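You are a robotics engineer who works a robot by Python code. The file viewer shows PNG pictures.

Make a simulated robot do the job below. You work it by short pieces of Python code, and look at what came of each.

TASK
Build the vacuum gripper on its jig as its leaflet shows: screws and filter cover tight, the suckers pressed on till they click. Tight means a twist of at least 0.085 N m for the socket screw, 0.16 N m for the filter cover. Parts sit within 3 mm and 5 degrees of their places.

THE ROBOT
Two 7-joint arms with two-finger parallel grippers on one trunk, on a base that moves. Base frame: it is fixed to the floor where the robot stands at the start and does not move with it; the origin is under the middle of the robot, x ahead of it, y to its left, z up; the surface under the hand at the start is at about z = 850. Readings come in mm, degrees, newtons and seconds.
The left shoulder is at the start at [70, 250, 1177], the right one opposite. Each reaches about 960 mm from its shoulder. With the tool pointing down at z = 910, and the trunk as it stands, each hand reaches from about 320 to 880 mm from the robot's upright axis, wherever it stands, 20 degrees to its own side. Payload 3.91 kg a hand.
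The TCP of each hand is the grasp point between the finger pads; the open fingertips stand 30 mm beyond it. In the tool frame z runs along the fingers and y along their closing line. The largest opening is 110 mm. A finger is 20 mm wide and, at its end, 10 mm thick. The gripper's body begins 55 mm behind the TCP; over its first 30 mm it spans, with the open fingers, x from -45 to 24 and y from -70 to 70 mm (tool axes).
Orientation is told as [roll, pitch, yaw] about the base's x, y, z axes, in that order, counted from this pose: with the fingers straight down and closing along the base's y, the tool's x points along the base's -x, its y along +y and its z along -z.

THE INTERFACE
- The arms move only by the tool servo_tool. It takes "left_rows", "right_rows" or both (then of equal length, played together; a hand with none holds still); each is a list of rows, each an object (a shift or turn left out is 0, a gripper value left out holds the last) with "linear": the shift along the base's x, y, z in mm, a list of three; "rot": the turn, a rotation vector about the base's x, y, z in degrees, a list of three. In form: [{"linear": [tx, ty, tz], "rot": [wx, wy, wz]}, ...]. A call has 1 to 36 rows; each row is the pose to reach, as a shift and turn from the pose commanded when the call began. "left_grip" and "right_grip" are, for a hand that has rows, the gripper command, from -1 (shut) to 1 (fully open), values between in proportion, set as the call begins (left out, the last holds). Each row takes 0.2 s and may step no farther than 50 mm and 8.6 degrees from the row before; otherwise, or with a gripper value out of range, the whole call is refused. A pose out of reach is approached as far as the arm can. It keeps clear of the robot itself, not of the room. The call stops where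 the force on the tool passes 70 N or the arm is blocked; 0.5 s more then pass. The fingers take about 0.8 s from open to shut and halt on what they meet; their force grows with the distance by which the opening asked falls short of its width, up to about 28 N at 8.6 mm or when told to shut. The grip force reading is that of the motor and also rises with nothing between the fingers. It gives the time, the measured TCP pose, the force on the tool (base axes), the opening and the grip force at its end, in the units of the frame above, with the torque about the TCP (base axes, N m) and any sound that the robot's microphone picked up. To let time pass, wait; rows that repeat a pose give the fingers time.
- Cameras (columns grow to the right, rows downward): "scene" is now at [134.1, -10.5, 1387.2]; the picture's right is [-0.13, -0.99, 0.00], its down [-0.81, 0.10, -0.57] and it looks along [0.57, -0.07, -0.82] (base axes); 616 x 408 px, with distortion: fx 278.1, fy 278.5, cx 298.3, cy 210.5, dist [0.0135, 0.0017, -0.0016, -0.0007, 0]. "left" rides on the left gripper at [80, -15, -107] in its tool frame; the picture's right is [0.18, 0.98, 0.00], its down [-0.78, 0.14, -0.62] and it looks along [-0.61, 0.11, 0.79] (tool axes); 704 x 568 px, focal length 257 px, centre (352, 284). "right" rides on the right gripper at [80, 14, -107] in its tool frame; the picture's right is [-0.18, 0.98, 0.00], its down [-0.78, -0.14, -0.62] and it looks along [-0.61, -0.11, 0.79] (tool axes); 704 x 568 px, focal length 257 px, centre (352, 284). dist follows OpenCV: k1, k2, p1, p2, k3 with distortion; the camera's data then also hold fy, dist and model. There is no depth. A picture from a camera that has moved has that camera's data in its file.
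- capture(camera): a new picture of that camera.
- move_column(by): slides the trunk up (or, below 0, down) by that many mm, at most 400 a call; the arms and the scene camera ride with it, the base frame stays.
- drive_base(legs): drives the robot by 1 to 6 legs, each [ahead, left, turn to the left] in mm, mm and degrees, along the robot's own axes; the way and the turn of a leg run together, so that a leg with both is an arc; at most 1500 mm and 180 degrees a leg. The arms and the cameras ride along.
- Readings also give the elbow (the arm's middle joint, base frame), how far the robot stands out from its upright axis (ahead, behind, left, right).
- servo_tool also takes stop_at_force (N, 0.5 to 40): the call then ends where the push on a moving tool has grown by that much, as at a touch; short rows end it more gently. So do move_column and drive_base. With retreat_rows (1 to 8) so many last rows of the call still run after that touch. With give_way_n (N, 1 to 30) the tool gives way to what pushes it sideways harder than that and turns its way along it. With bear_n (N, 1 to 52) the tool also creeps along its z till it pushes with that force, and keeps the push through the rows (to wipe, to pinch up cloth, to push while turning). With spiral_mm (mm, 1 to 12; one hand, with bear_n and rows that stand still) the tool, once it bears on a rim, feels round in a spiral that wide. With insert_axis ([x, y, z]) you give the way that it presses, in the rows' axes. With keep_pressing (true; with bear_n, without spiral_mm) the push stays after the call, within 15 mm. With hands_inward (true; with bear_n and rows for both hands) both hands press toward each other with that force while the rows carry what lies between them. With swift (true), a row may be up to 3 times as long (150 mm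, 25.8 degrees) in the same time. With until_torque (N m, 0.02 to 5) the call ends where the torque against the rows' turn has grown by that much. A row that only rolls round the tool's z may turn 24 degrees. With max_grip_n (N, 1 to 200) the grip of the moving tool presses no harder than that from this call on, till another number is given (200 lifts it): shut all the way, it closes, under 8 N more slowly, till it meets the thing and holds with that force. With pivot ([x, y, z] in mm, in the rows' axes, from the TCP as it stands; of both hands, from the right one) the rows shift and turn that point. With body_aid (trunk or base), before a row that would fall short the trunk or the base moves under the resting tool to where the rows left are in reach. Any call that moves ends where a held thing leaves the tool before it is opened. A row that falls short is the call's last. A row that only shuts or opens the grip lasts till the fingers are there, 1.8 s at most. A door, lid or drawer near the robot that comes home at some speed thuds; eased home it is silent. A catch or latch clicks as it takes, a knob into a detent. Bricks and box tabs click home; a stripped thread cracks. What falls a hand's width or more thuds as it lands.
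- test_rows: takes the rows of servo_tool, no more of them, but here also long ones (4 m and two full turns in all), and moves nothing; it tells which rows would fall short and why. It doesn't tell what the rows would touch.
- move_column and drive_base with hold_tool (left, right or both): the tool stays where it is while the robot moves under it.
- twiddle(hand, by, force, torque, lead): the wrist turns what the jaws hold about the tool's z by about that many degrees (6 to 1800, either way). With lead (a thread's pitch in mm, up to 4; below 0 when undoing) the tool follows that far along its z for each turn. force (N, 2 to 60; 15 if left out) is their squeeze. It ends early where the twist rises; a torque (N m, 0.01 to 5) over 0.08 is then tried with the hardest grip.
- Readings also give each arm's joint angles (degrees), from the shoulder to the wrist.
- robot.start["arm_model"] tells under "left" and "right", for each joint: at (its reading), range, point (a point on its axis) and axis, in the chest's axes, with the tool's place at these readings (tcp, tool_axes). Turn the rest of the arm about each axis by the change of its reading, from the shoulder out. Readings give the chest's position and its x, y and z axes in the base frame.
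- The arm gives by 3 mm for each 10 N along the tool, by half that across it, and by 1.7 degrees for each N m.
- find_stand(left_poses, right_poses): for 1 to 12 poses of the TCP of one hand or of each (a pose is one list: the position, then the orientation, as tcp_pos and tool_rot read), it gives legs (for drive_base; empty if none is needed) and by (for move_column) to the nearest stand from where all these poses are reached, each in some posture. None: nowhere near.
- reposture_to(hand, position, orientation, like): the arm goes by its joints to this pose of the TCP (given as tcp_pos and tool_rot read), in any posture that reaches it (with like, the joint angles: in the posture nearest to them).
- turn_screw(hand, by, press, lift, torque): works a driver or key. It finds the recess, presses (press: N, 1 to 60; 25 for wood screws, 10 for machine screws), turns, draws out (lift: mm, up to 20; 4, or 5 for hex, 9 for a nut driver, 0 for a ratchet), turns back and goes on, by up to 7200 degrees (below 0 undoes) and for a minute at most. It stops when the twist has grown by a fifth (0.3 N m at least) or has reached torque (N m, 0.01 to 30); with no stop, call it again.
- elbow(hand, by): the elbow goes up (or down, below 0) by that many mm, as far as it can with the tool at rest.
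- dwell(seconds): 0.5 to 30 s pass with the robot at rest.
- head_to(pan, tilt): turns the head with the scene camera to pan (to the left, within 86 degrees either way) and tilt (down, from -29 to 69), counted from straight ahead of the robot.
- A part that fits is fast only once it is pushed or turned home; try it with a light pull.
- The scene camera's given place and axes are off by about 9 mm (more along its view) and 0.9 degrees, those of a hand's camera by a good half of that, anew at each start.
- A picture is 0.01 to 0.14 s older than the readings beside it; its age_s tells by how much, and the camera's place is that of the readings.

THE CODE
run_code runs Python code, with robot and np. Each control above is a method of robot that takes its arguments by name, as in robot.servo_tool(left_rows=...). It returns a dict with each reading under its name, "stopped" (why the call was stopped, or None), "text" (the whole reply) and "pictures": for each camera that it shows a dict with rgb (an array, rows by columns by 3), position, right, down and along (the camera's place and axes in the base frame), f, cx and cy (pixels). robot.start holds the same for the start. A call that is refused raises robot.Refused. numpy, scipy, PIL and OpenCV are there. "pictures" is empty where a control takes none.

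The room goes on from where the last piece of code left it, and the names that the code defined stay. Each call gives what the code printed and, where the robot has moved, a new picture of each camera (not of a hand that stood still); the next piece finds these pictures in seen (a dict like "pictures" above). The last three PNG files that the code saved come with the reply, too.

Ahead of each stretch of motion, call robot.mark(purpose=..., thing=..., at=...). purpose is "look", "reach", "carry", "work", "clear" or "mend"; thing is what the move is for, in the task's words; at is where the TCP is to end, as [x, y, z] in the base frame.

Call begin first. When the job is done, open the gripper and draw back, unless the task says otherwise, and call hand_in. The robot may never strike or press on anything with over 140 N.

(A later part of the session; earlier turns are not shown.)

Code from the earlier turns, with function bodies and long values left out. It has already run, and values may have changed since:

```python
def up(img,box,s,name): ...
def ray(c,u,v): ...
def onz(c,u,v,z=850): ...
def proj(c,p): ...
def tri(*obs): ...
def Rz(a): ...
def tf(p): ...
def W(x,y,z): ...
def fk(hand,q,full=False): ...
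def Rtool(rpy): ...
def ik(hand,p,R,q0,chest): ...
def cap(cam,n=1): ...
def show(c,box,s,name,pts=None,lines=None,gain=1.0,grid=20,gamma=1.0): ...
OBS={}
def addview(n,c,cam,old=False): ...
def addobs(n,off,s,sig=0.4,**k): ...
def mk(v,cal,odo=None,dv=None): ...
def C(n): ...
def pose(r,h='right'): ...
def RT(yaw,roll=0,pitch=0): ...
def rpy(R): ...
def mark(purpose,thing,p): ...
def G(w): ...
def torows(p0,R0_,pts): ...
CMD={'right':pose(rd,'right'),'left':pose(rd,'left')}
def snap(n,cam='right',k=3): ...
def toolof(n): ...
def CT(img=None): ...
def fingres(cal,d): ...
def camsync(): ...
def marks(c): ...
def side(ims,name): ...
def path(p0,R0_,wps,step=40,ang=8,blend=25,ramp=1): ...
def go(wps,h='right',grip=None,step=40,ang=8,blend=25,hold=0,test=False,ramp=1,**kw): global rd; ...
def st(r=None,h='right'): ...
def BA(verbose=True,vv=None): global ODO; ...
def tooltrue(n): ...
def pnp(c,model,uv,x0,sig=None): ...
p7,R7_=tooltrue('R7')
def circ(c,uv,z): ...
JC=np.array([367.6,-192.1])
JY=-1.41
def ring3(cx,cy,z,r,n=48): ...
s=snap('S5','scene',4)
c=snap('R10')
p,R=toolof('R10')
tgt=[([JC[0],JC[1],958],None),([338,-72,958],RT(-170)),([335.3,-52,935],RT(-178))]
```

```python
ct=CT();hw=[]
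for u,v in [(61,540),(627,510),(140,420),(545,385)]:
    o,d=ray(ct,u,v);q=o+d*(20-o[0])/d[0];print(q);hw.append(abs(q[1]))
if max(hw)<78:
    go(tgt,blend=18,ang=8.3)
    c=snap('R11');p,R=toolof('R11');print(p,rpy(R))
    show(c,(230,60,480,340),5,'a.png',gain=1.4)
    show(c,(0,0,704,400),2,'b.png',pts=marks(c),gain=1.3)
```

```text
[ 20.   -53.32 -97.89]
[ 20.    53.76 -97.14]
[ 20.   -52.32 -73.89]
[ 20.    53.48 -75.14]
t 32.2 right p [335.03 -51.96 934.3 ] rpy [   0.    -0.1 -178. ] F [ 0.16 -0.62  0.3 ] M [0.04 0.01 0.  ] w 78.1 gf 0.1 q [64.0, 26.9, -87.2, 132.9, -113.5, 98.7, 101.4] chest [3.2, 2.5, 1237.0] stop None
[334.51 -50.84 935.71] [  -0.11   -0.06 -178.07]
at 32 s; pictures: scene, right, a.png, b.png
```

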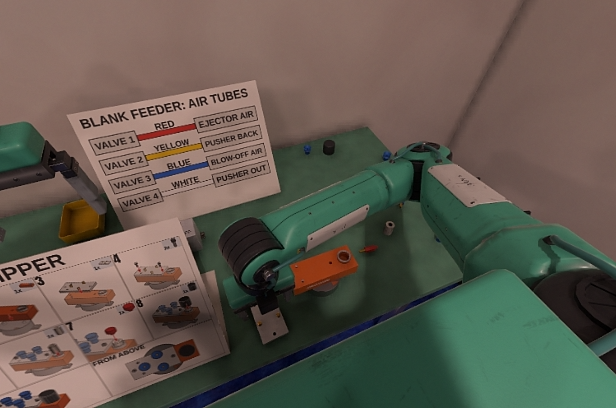

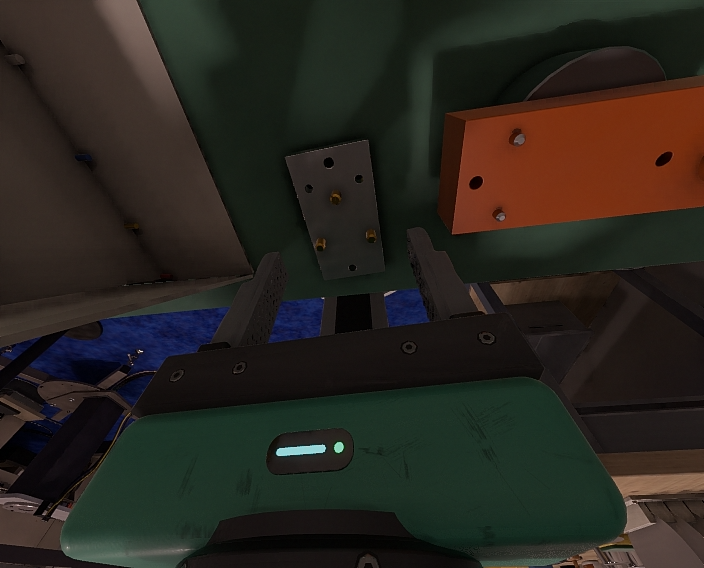

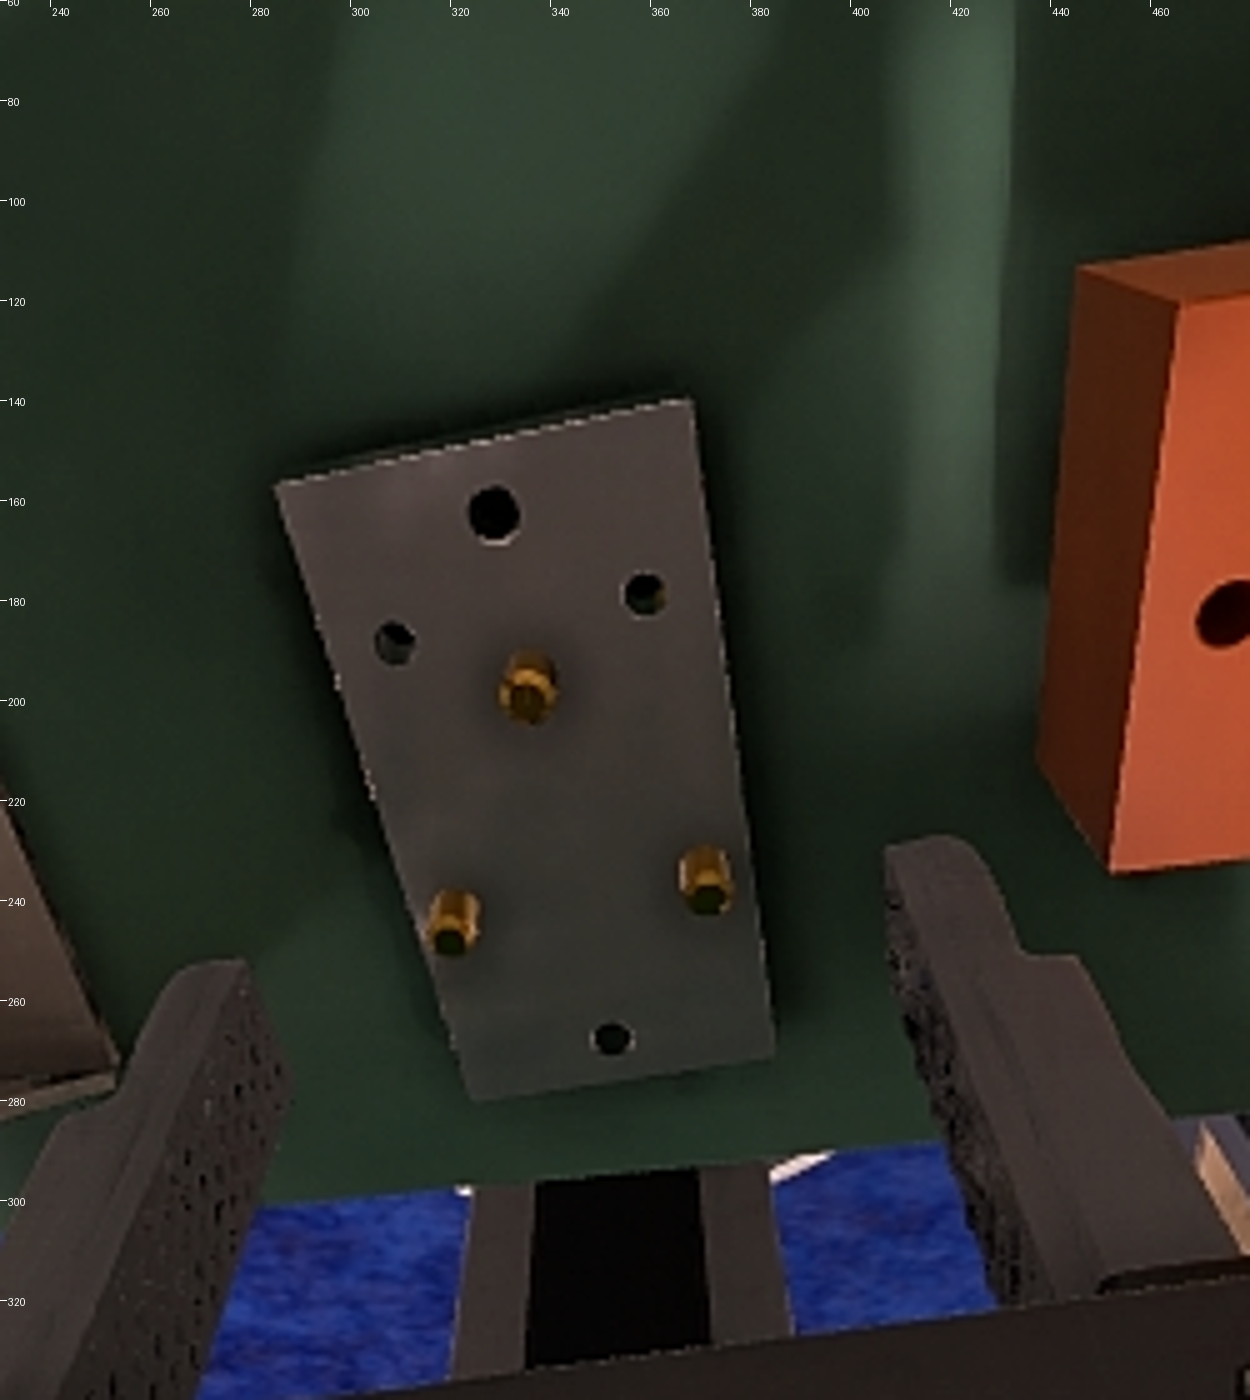

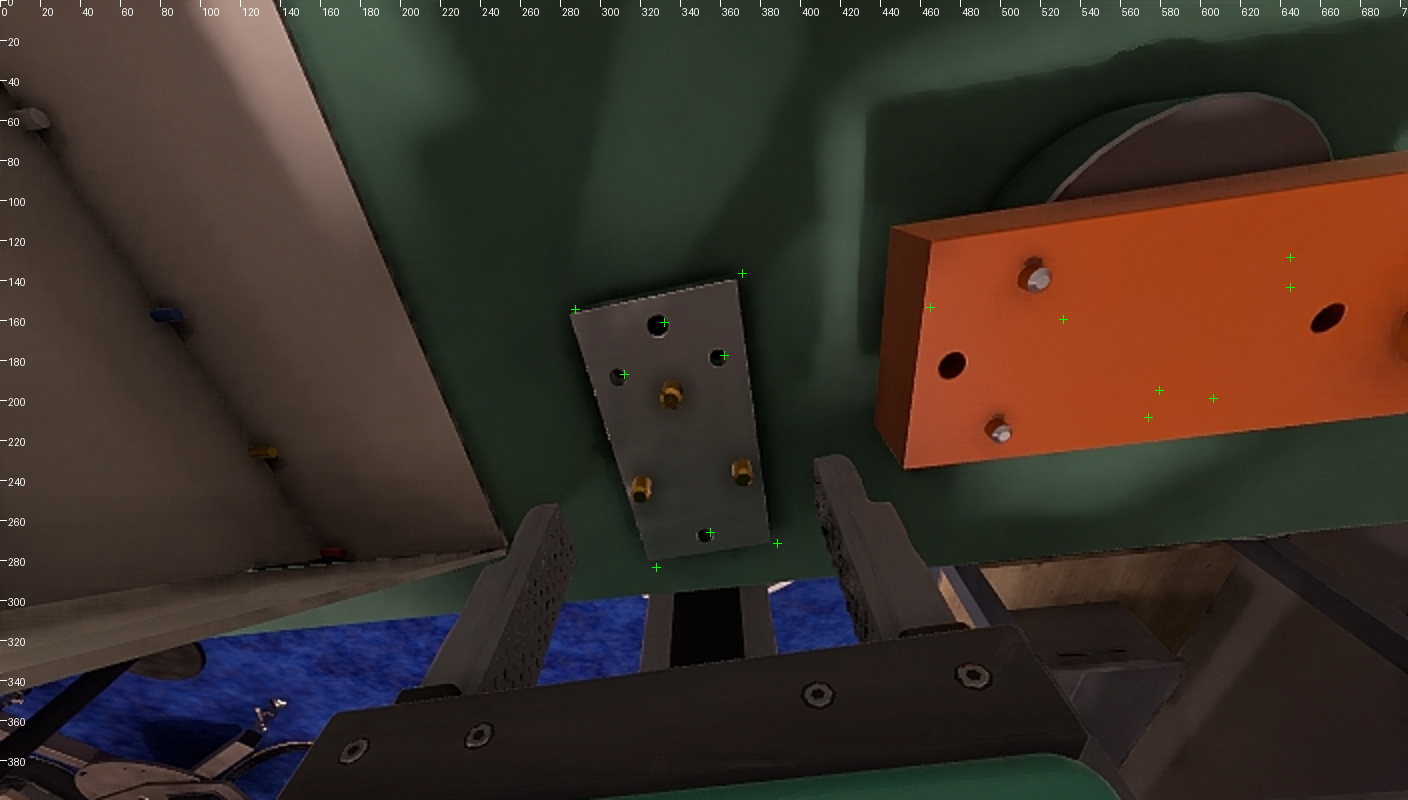

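```python
addobs('R11',(230,60),5,sig=.35,pA=(395,643),pB=(494,516),pC=(645,596),pD=(612,1039),pFL=(275,484),pFR=(693,398),pNL=(473,1103),pNR=(776,1055),n1=(527,703),nL=(450,941),nR=(708,899))
s=snap('S6','scene',4)
show(c,(425,30,704,250),5,'a.png',gain=1.4)
show(s,(270,230,380,310),12,'b.png',gain=1.4)
side([show(C('S3'),(240,280,295,350),12,None,gain=1.5),show(C('L0'),(250,0,340,70),8,None,gain=1.2)],'c.png')
```

```text
at 32 s; pictures: a.png, b.png, c.png
```

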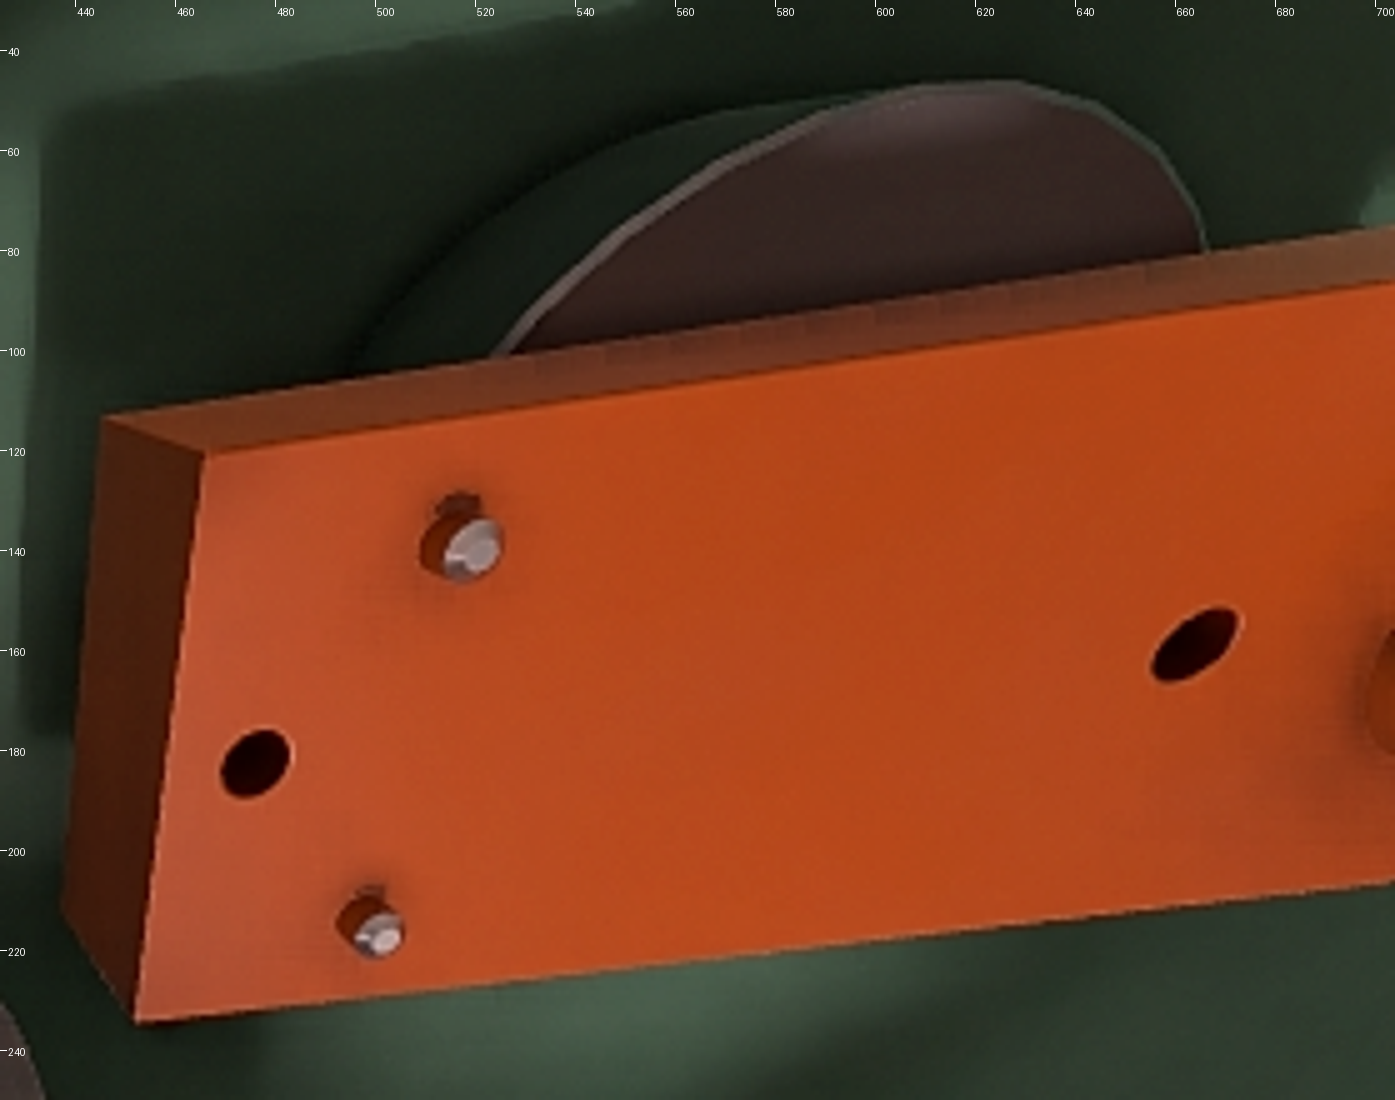

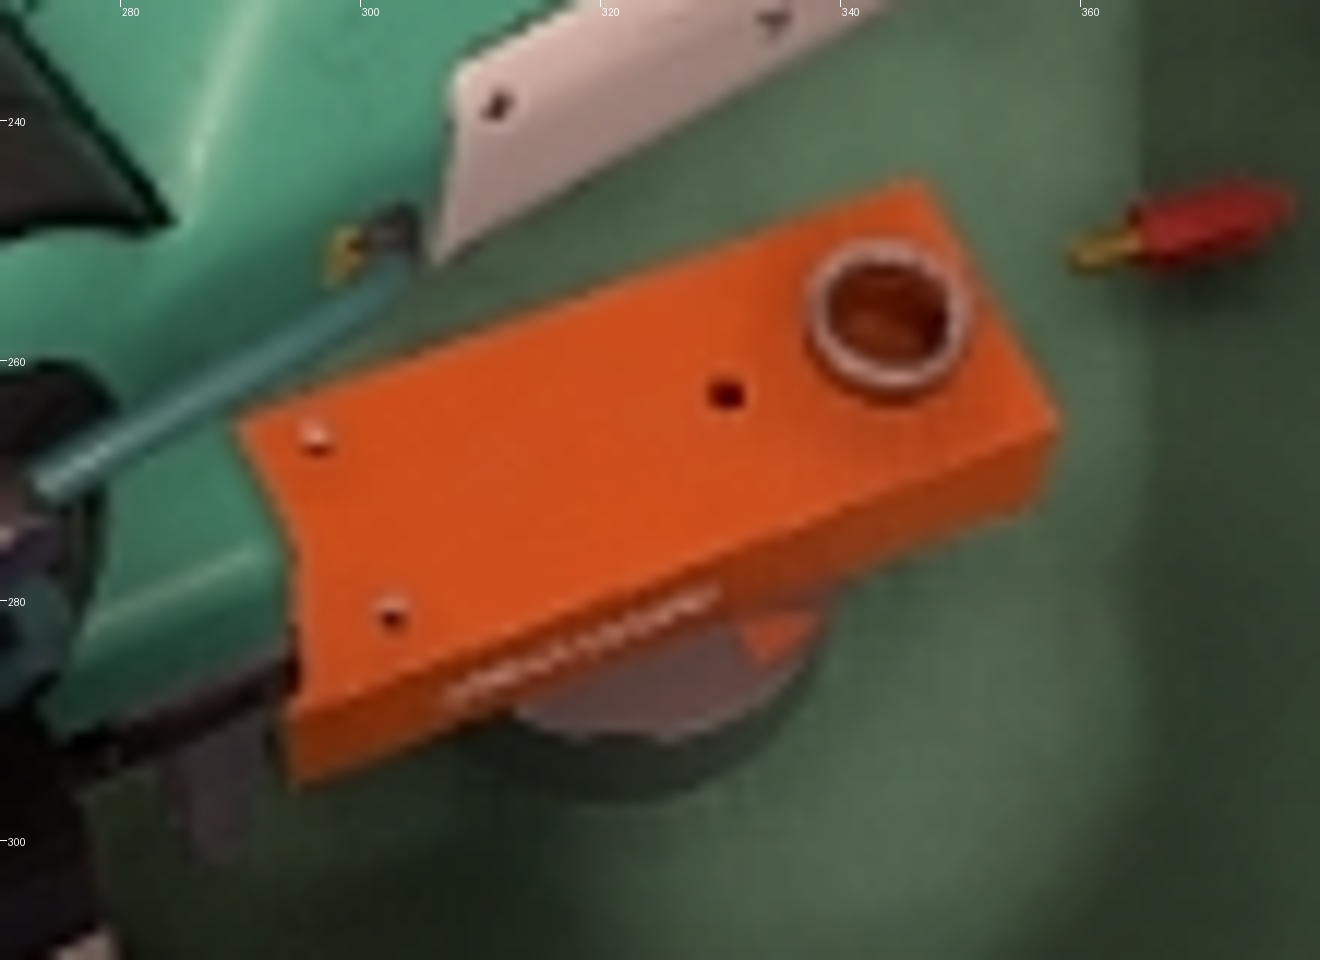

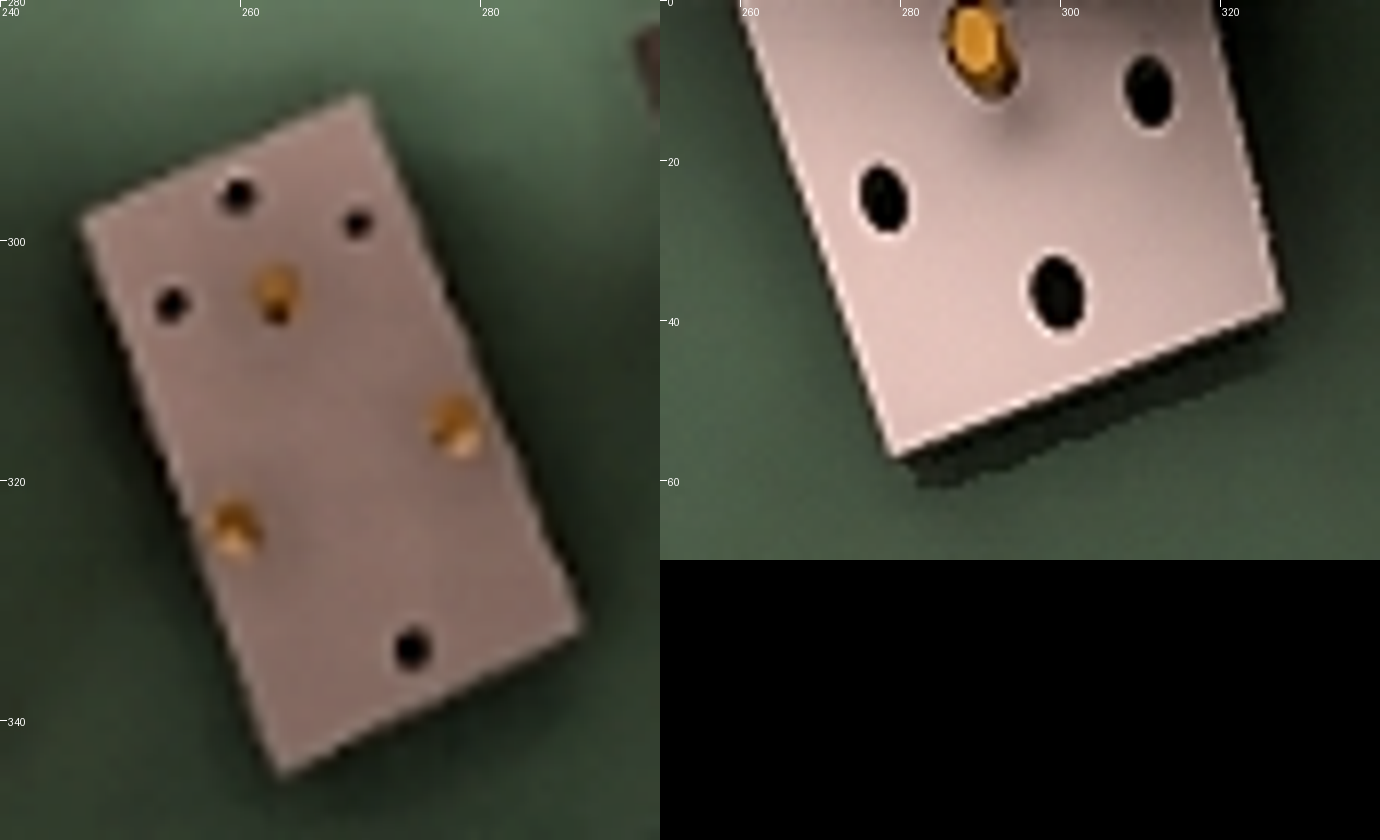

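```python
addobs('R11',(425,30),5,sig=.35,jFL=(204,455),jNL=(134,1024),jFLb=(103,416),jhL=(256,763),jhR=(1195,644),jdF=(481,548),jdN=(384,938))
addobs('R10',(200,60),3,sig=.6,jNL=(81,223),jFL=(526,119),jhL=(316,254),jhR=(449,743),jdN=(212,404),jdF=(477,352))
addobs('S6',(270,230),12,jFL=(236,423),jFR=(918,176),jNR=(1063,420),jhR=(727,394),jring=(888,314),jdF=(316,434),jdN=(391,608),t1=(765,668),t0=(830,612))
addobs('S3',(240,280),12,n1=(276,284),nL=(232,515),nR=(456,413))
addobs('L0',(250,0),8,n1=(314,39))
addobs('R1',(330,0),6,n1=(1069,83))
addobs('R10',(0,0),1,sig=.8,htR=(617,164.5),kS=(577,362))
addobs('R8',(0,0),1,sig=.8,htR=(603.5,161.5),kS=(571,355))
BA([k for k,_ in [(a,0) for n,a in OBS] if k[0] in 'jpn'],vv=['R7','R8','R10','R11','S6'])
c=C('R11')
print(tooltrue('R11')[0],rpy(tooltrue('R11')[1]),tooltrue('R10')[0])
```

```text
scene [ 0.63  0.22  0.92  7.23 -4.77 -7.28] +- [0.13 0.11 0.11 1.32 1.51 1.25]
left [-0.66  0.38 -0.03 -0.54  0.92  2.76] +- [0.22 0.17 0.15 1.45 1.58 1.5 ]
right [-0.19 -0.23  0.48  5.28 -2.73 -2.41] +- [0.1  0.1  0.09 0.37 0.4  0.84]
R10 rms 0.28 worst jFL [-0.61 -0.21] [ 0.    0.03 -0.01 -0.36  0.05 -0.37]
R11 rms 0.12 worst jFL [ 0.24 -0.18] [-0.02 -0.02  0.03  0.47 -1.3  -0.04]
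R7 rms 0.40 worst t0 [-1.19 -0.27] [ 0.02  0.02  0.07 -0.36  1.45 -0.76]
R8 rms 0.33 worst kS [-0.19  0.53] [-0.04 -0.02 -0.03  0.05 -0.7   0.7 ]
S6 rms 1.36 worst jFL [-4.38  1.5 ] [ 0.01 -0.    0.02  0.01  0.08 -0.  ]
pinL [ 368.01 -161.39  886.48] [0.48 0.56 1.04]
pinR [ 366.51 -221.33  885.49] [0.45 0.57 0.99]
jtL [ 368.65 -136.01  854.96] [0.49 0.56 1.11]
jtR [ 365.91 -246.42  855.1 ] [0.53 0.63 1.53]
pA [363.81 -30.53 857.64] [0.55 0.65 1.2 ]
pB [378.18 -47.93 857.52] [0.52 0.62 1.24]
pC [364.78 -66.54 857.53] [0.52 0.61 1.2 ]
pFR [388.04 -75.75 857.33] [0.5  0.61 1.33]
pFL [386.47 -19.97 857.48] [0.55 0.68 1.39]
pD [291.63 -50.73 857.65] [0.67 0.69 1.16]
pNL [282.13 -23.86 858.48] [0.72 0.74 1.18]
pNR [283.74 -78.89 857.57] [0.68 0.68 1.19]
n1 [356.26 -48.71 867.59] [0.57 0.64 1.32]
nL [321.14 -29.57 868.3 ] [0.75 0.72 1.36]
nR [322.27 -70.24 868.27] [0.75 0.66 1.42]
jFL [ 397.51 -116.9   911.43] [0.48 0.62 1.47]
jNL [ 342.05 -115.59  911.01] [0.86 0.66 1.61]
jhL [ 369.65 -125.13  911.1 ] [0.61 0.69 1.57]
jhR [ 367.45 -211.37  911.22] [0.54 1.14 1.35]
jdF [ 387.42 -139.7   916.37] [0.5  0.74 1.43]
jdN [ 351.34 -138.48  916.77] [0.66 0.73 1.35]
[335.01 -52.22 935.63] [  -0.09   -0.04 -178.04] [ 368.13 -192.6   912.71]
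at 32 s; pictures: none, as the robot has not moved
```

```python
del OBS[('S6','jFL')]
CMD['right']=tooltrue('R11')
mark('reach','sucker plate',[335.5,-49.4,882])
go([([335.5,-49.4,905],RT(-178.2)),([335.5,-49.4,882.2],None)],step=20,ramp=2)
go([CMD['right']],grip=0)
c=snap('R12');p,R=toolof('R12');print(p,rpy(R))
show(c,(220,100,470,350),5,'a.png',gain=1.6,pts=marks(c))
```

```text
t 34.0 right p [334.77 -50.09 880.5 ] rpy [   0.2    0.2 -178.1] F [0.12 0.27 0.  ] M [ 0.04 -0.04 -0.03] w 78.1 gf 0.1 q [59.7, 27.1, -91.8, 129.0, -121.2, 95.0, 98.9] chest [3.2, 2.7, 1237.0] stop None
t 35.3 right p [335.99 -50.31 882.2 ] rpy [   0.2    0.1 -178.2] F [0.66 0.25 3.  ] M [-0.04 -0.15 -0.08] w 55.3 gf 28.0 q [59.7, 27.2, -91.7, 129.0, -121.1, 95.0, 99.1] chest [3.1, 2.7, 1237.0] stop None
[336.67 -49.46 881.65] [   0.34    0.26 -178.32]
at 35 s; pictures: scene, right, a.png
```

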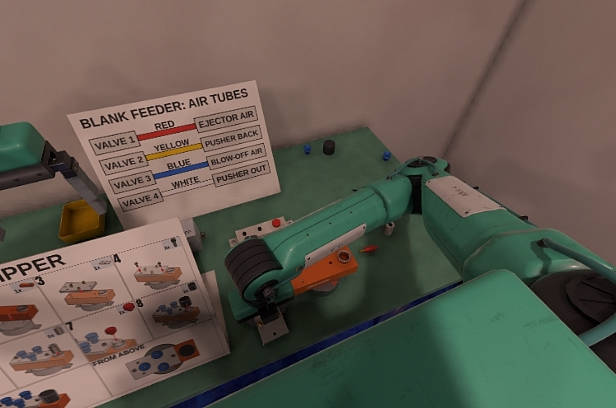

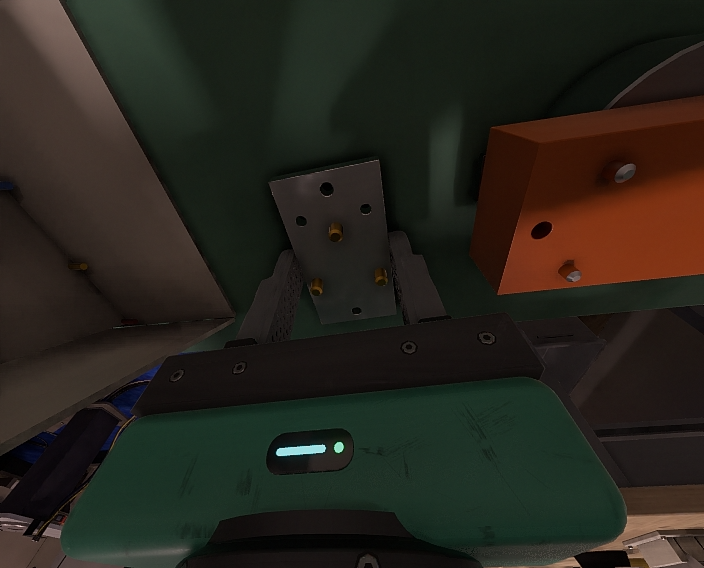

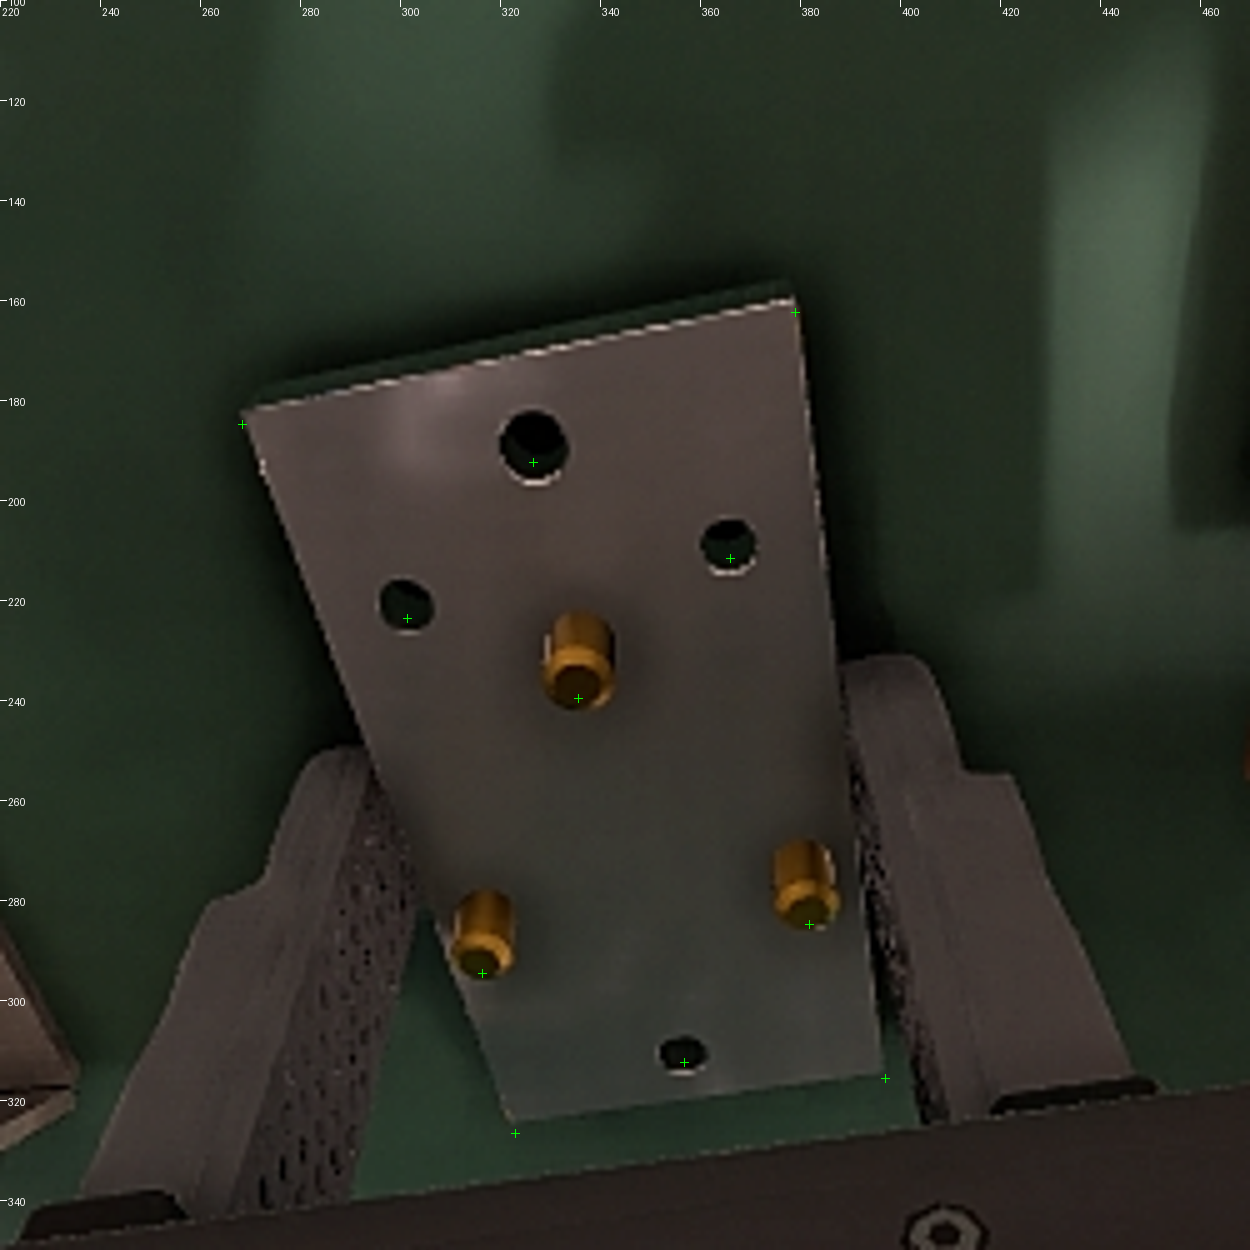

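```python
mark('carry','sucker plate onto the body',[368.5,-167.9,942])
go([([337,-54,950],RT(-178.2)),([345,-85,960],RT(-162)),([368.5,-167.9,951],RT(-91.45))],step=24,ramp=3,blend=18,ang=7.5)
c=snap('R13');p,R=toolof('R13');print(p,rpy(R))
show(c,(220,120,470,370),5,'a.png',gain=1.3)
show(c,(0,0,704,400),2,'b.png',pts=marks(c),gain=1.3)
```

```text
t 39.4 right p [ 368.64 -168.73  950.9 ] rpy [  0.1  -0.1 -91.5] F [ 0.08  0.18 -1.8 ] M [ 0.02 -0.01  0.03] w 55.3 gf 27.6 q [74.1, 48.6, -92.0, 137.1, -107.7, 88.3, 0.4] chest [4.5, 0.9, 1236.0] stop None
[ 368.61 -167.51  951.19] [ -0.02   0.01 -91.79]
at 39 s; pictures: scene, right, a.png, b.png
```

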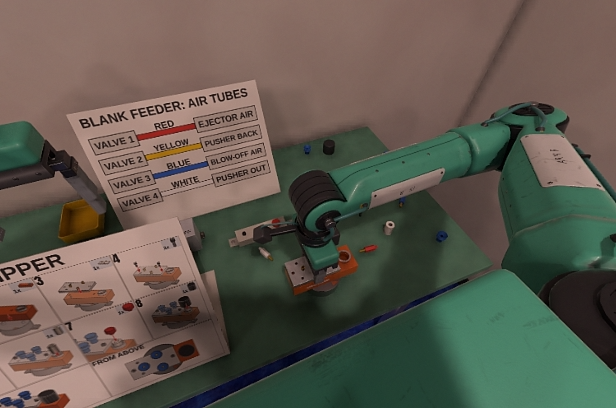

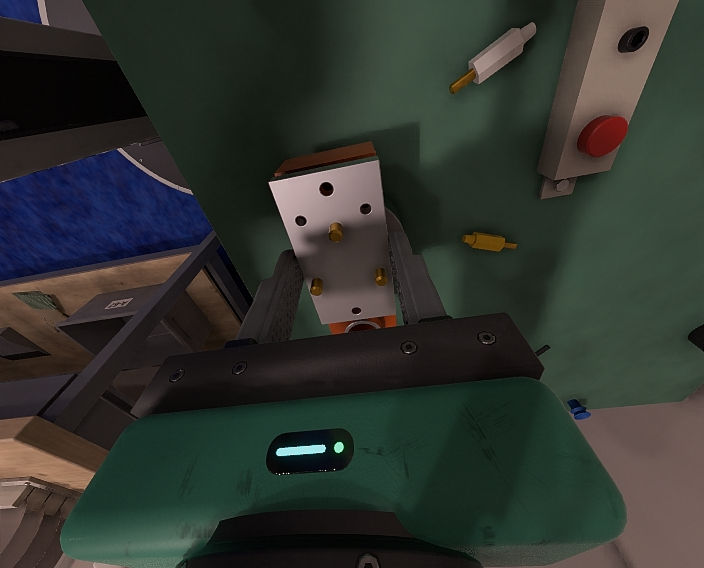

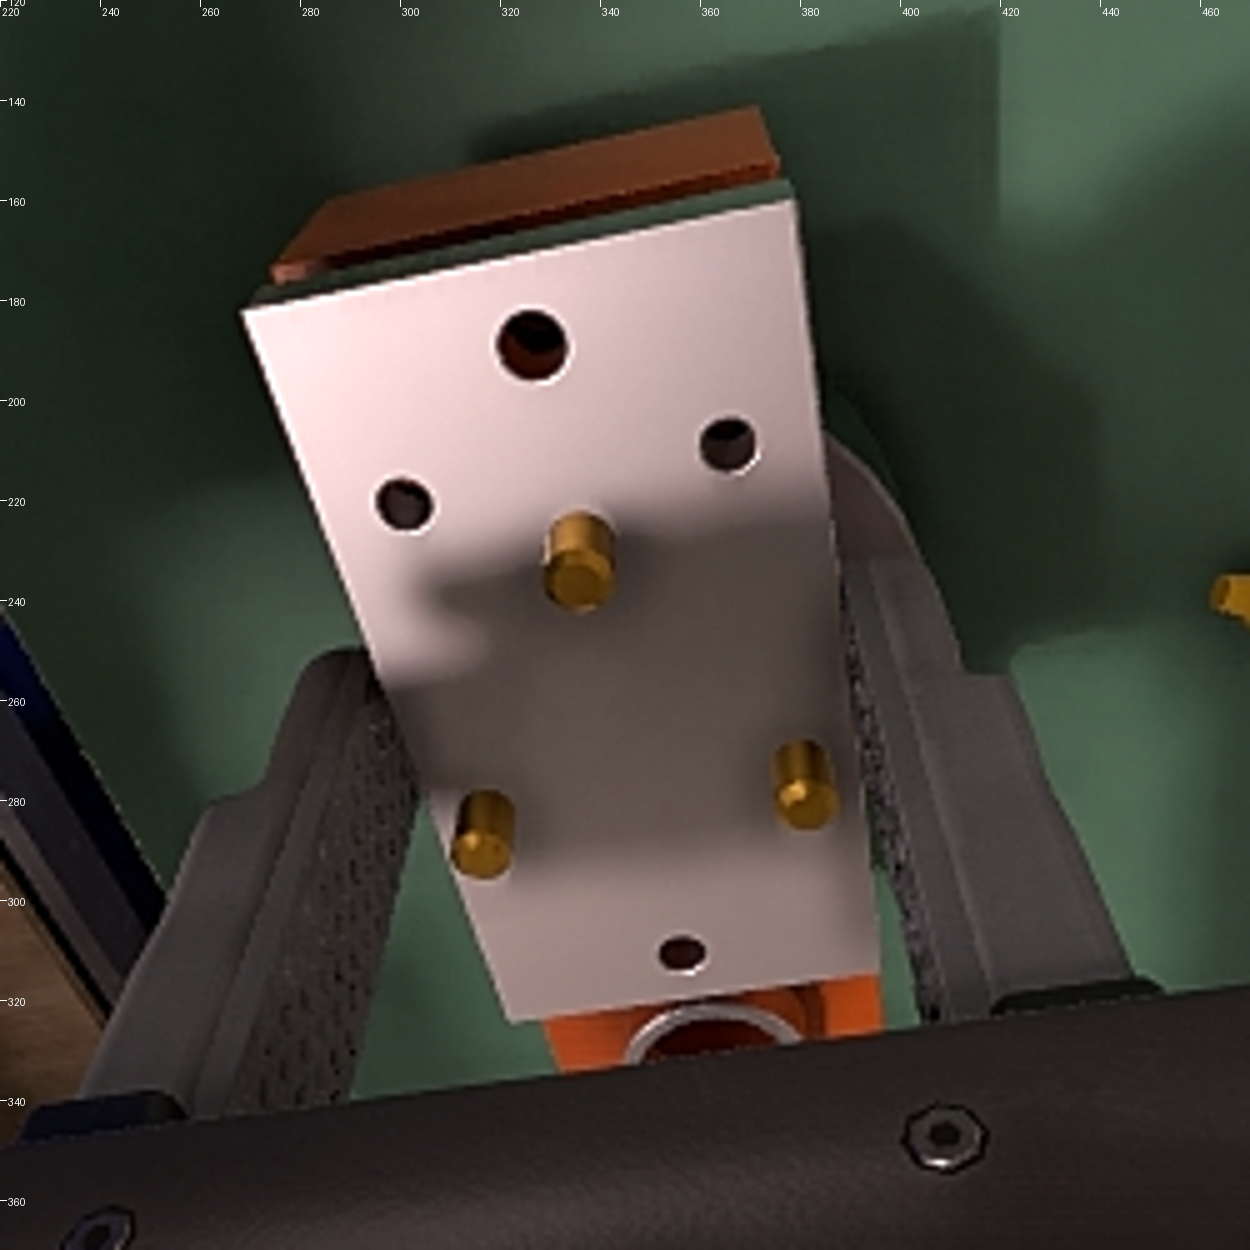

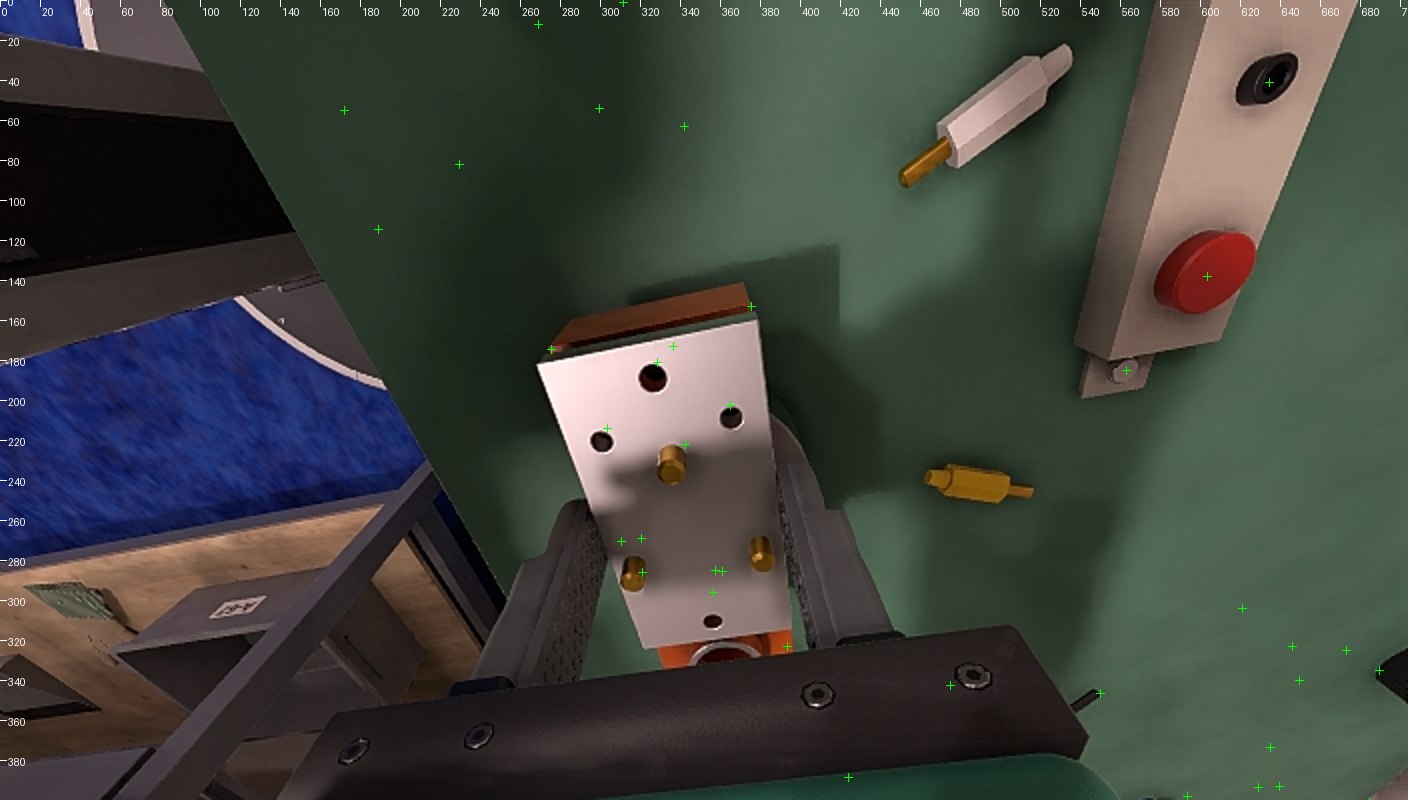

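```python
def px(off,s,*pts): return np.array(pts,float)/s+np.array(off)
o_=(220,120)
PM=dict(NL=(-28,52.4,0),FL=(28,52.4,0),hL=(0,43.25,0),hR=(0,-43.25,0),dN=(-18.05,29.3,0),dF=(18.05,29.3,0),NR=(-28,-52.4,0),FR=(28,-52.4,0))
xp=pnp(c,list(PM.values()),px(o_,5,(240,312),(795,198),(534,346),(682,955),(404,505),(729,445),(511,1025),(879,973)),[368.5,-168,926,0,0,-1.5],[50,50,50,.3,.3,5])
for nm,(u,v),z in [('bNL',(270,267),911.1),('bFL',(780,158),911.1),('bFLb',(759,105),881.1),('bNLb',(328,199),881.1),('edgeN',(563,1070),911.1),('edgeF',(884,1030),911.1),('pNL',(240,312),xp[2]),('pFL',(795,198),xp[2]),('pNR',(511,1025),xp[2]),('pFR',(879,973),xp[2])]:
    print(nm,onz(c,*px(o_,5,(u,v))[0],z))
show(c,(560,0,690,180),7,'a.png',gain=1.5,gamma=.8)
```

```text
pnp [ 368.24 -168.24  926.33   -0.49    0.24   -1.88] rms 0.35 sd [0.08 0.12 0.25 0.17 0.24 0.08]
bNL [ 341.56 -114.69  911.1 ]
bFL [ 397.72 -116.15  911.1 ]
bFLb [ 397.43 -115.98  881.1 ]
bNLb [ 341.96 -114.5   881.1 ]
edgeN [ 338.19 -249.05  911.1 ]
edgeF [ 393.47 -251.11  911.1 ]
pNL [ 342.06 -115.04  926.33]
pFL [ 397.92 -116.71  926.33]
pNR [ 338.73 -220.69  926.33]
pFR [ 393.9  -221.84  926.33]
at 39 s; pictures: a.png
```

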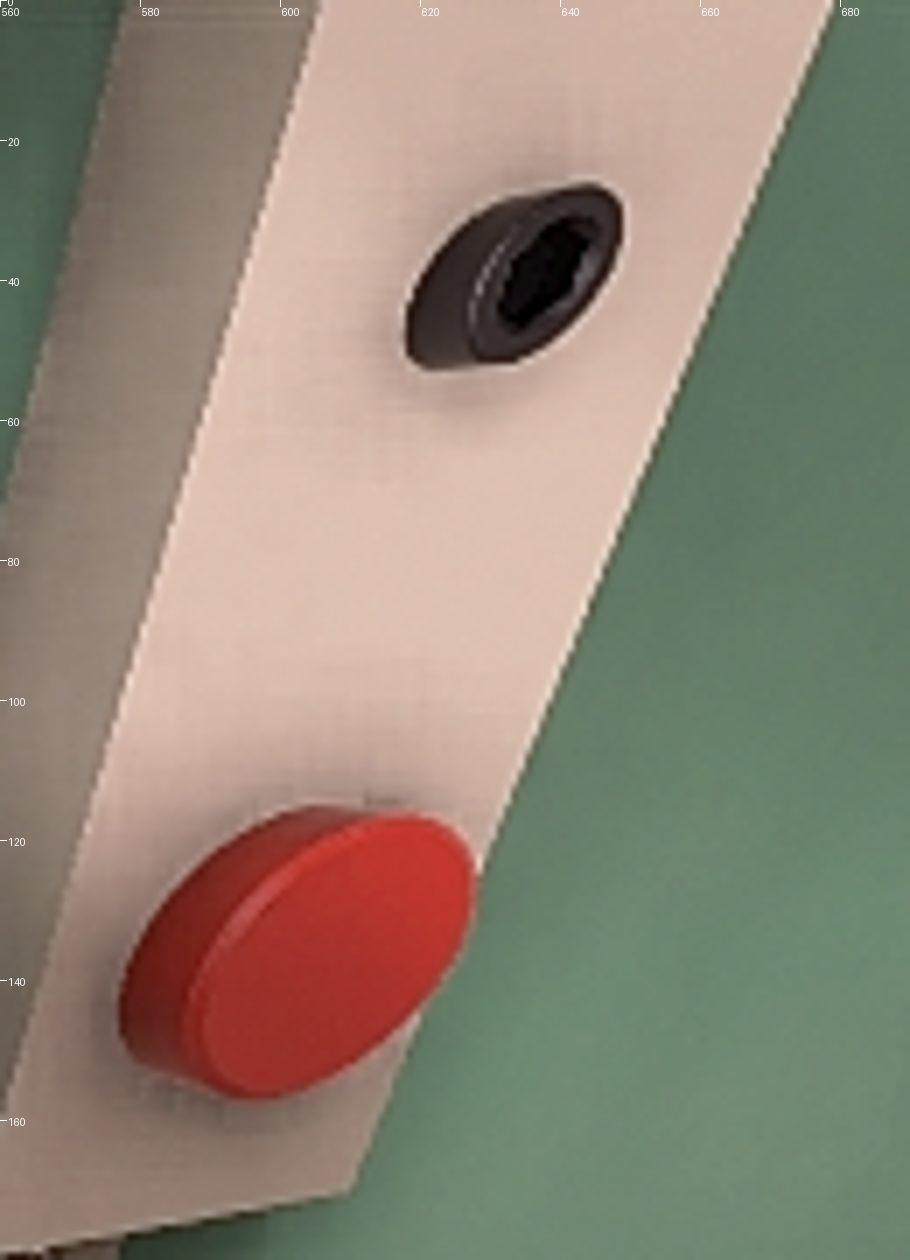

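```python
go([([368.5,-167.5,948],RT(-91.15)),([368.5,-167.5,939.3],None)],step=2.5,blend=0,hold=2,stop_at_force=14)
c=snap('R14');p,R=toolof('R14');print(p,rpy(R))
show(c,(220,120,470,370),5,'a.png',gain=1.3)
```

```text
t 41.2 right p [ 368.37 -168.61  943.8 ] rpy [  0.2  -0.1 -91.3] F [-0.46 -1.77 -0.7 ] M [ 0.03 -0.03 -0.03] w 55.3 gf 28.0 q [73.4, 48.5, -92.4, 136.7, -108.7, 88.0, -0.1] chest [4.4, 0.7, 1235.9] stop stopped in row 7 (right hand): the force on the tool changed by as much as was asked; the commanded pose now lies on the row's line, as far along as the tool got
[ 369.4  -167.01  942.96] [  0.16  -0.07 -91.17]
at 41 s; pictures: scene, right, a.png
```

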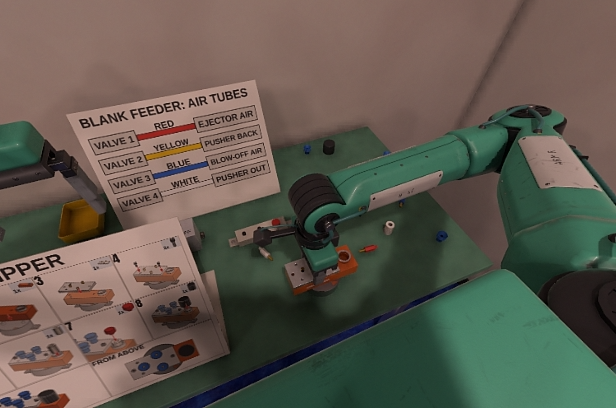

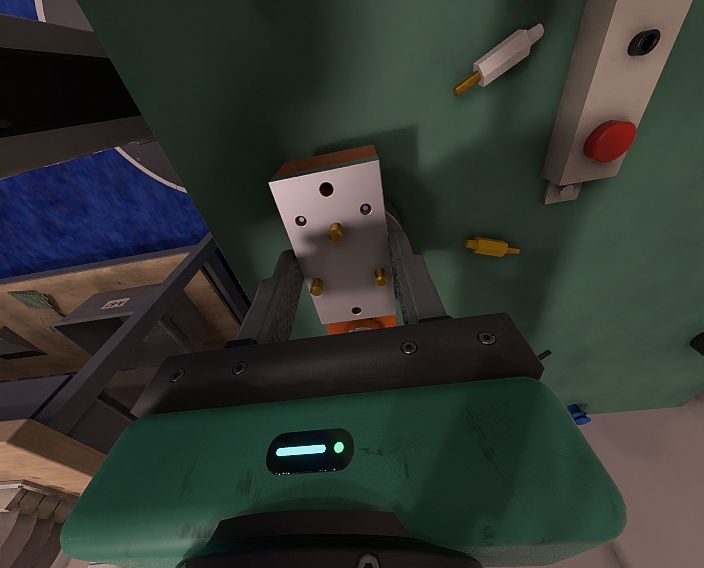

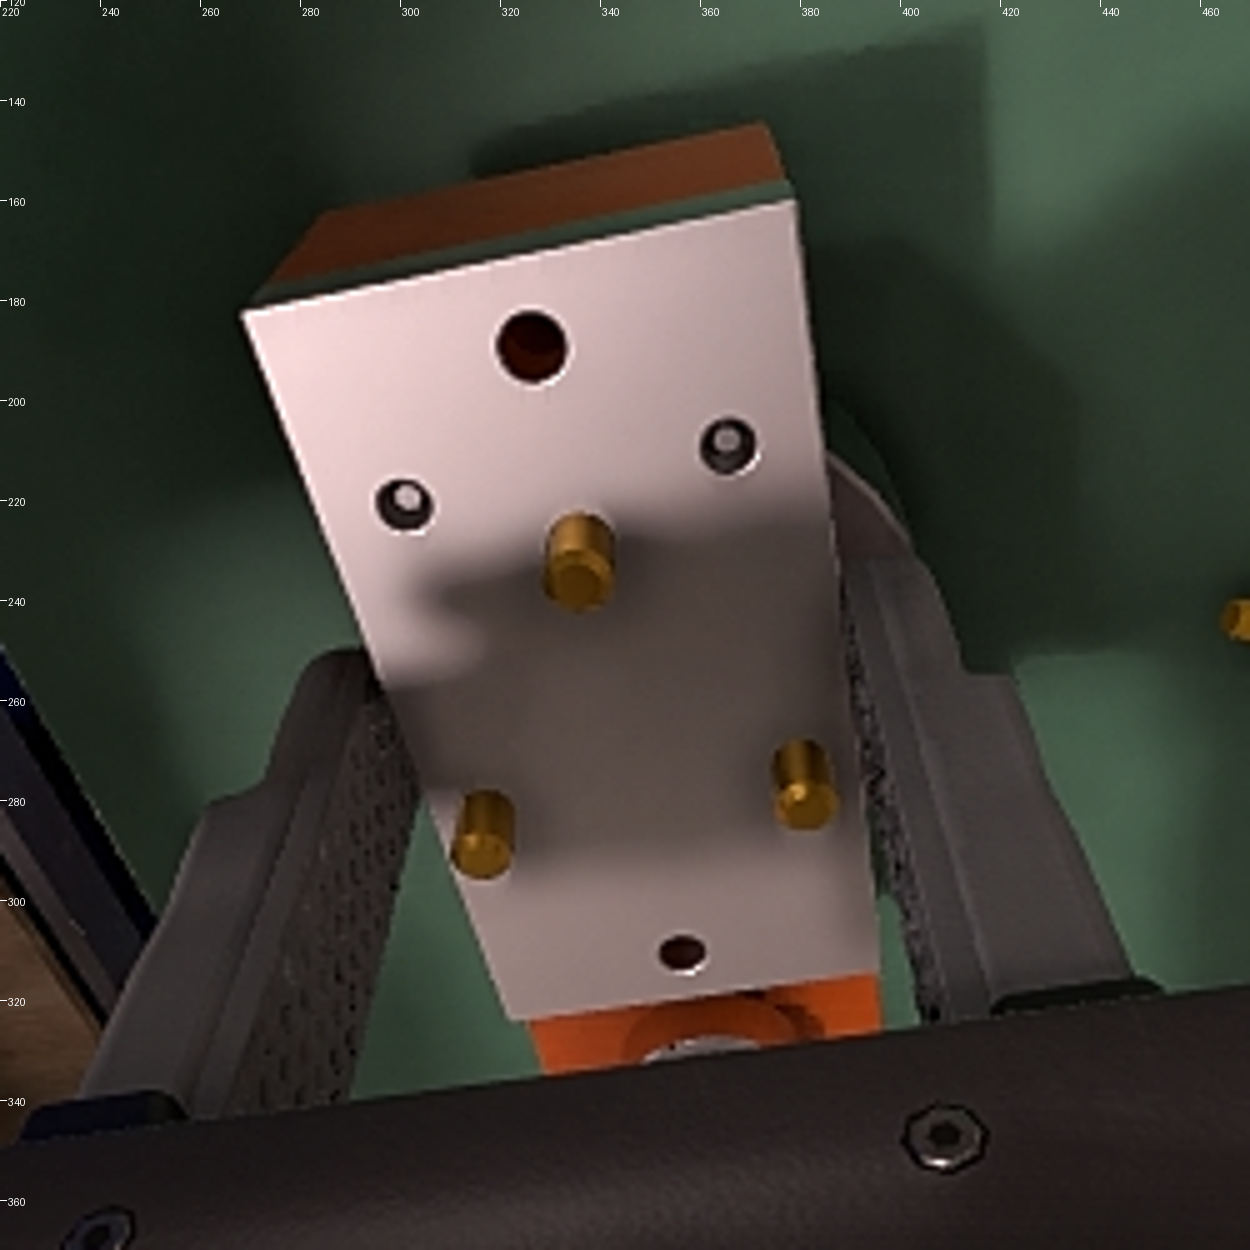

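```python
CMD['right']=(np.array([368.5,-167.5,942.8]),RT(-91.15))
mark('work','sucker plate pressed home',[368.5,-167.7,942])
go([([368.5,-167.7,939.6],None)],step=2,blend=0,hold=1)
c1=snap('R15')
mark('clear','sucker plate',[368.5,-167.7,965])
go([([368.5,-167.7,942.5],None)],grip=68)
c=snap('R16');p,R=toolof('R16');print(p,rpy(R))
side([show(c1,(255,130,405,345),5,None,gain=1.3),show(c,(255,130,405,345),5,None,gain=1.3)],'a.png')
s=snap('S7','scene',4)
show(s,(270,230,380,310),12,'b.png',gain=1.4)
```

```text
t 41.9 right p [ 368.33 -168.7   943.8 ] rpy [  0.3  -0.1 -91.3] F [-1.39 -2.88  8.4 ] M [-0.02 -0.14 -0.12] w 55.3 gf 27.8 q [73.3, 48.5, -92.4, 136.7, -108.9, 88.0, -0.1] chest [3.2, 1.4, 1235.8] stop None
t 42.6 right p [ 368.49 -169.32  942.5 ] rpy [  0.2  -0.1 -91.3] F [0.08 0.18 0.  ] M [ 0.03  0.02 -0.03] w 68.3 gf 0.0 q [73.2, 48.4, -92.5, 136.7, -108.9, 88.0, -0.1] chest [3.7, 1.7, 1235.5] stop None
[ 368.21 -167.12  943.08] [  0.03  -0.06 -91.18]
at 43 s; pictures: scene, right, a.png, b.png
```

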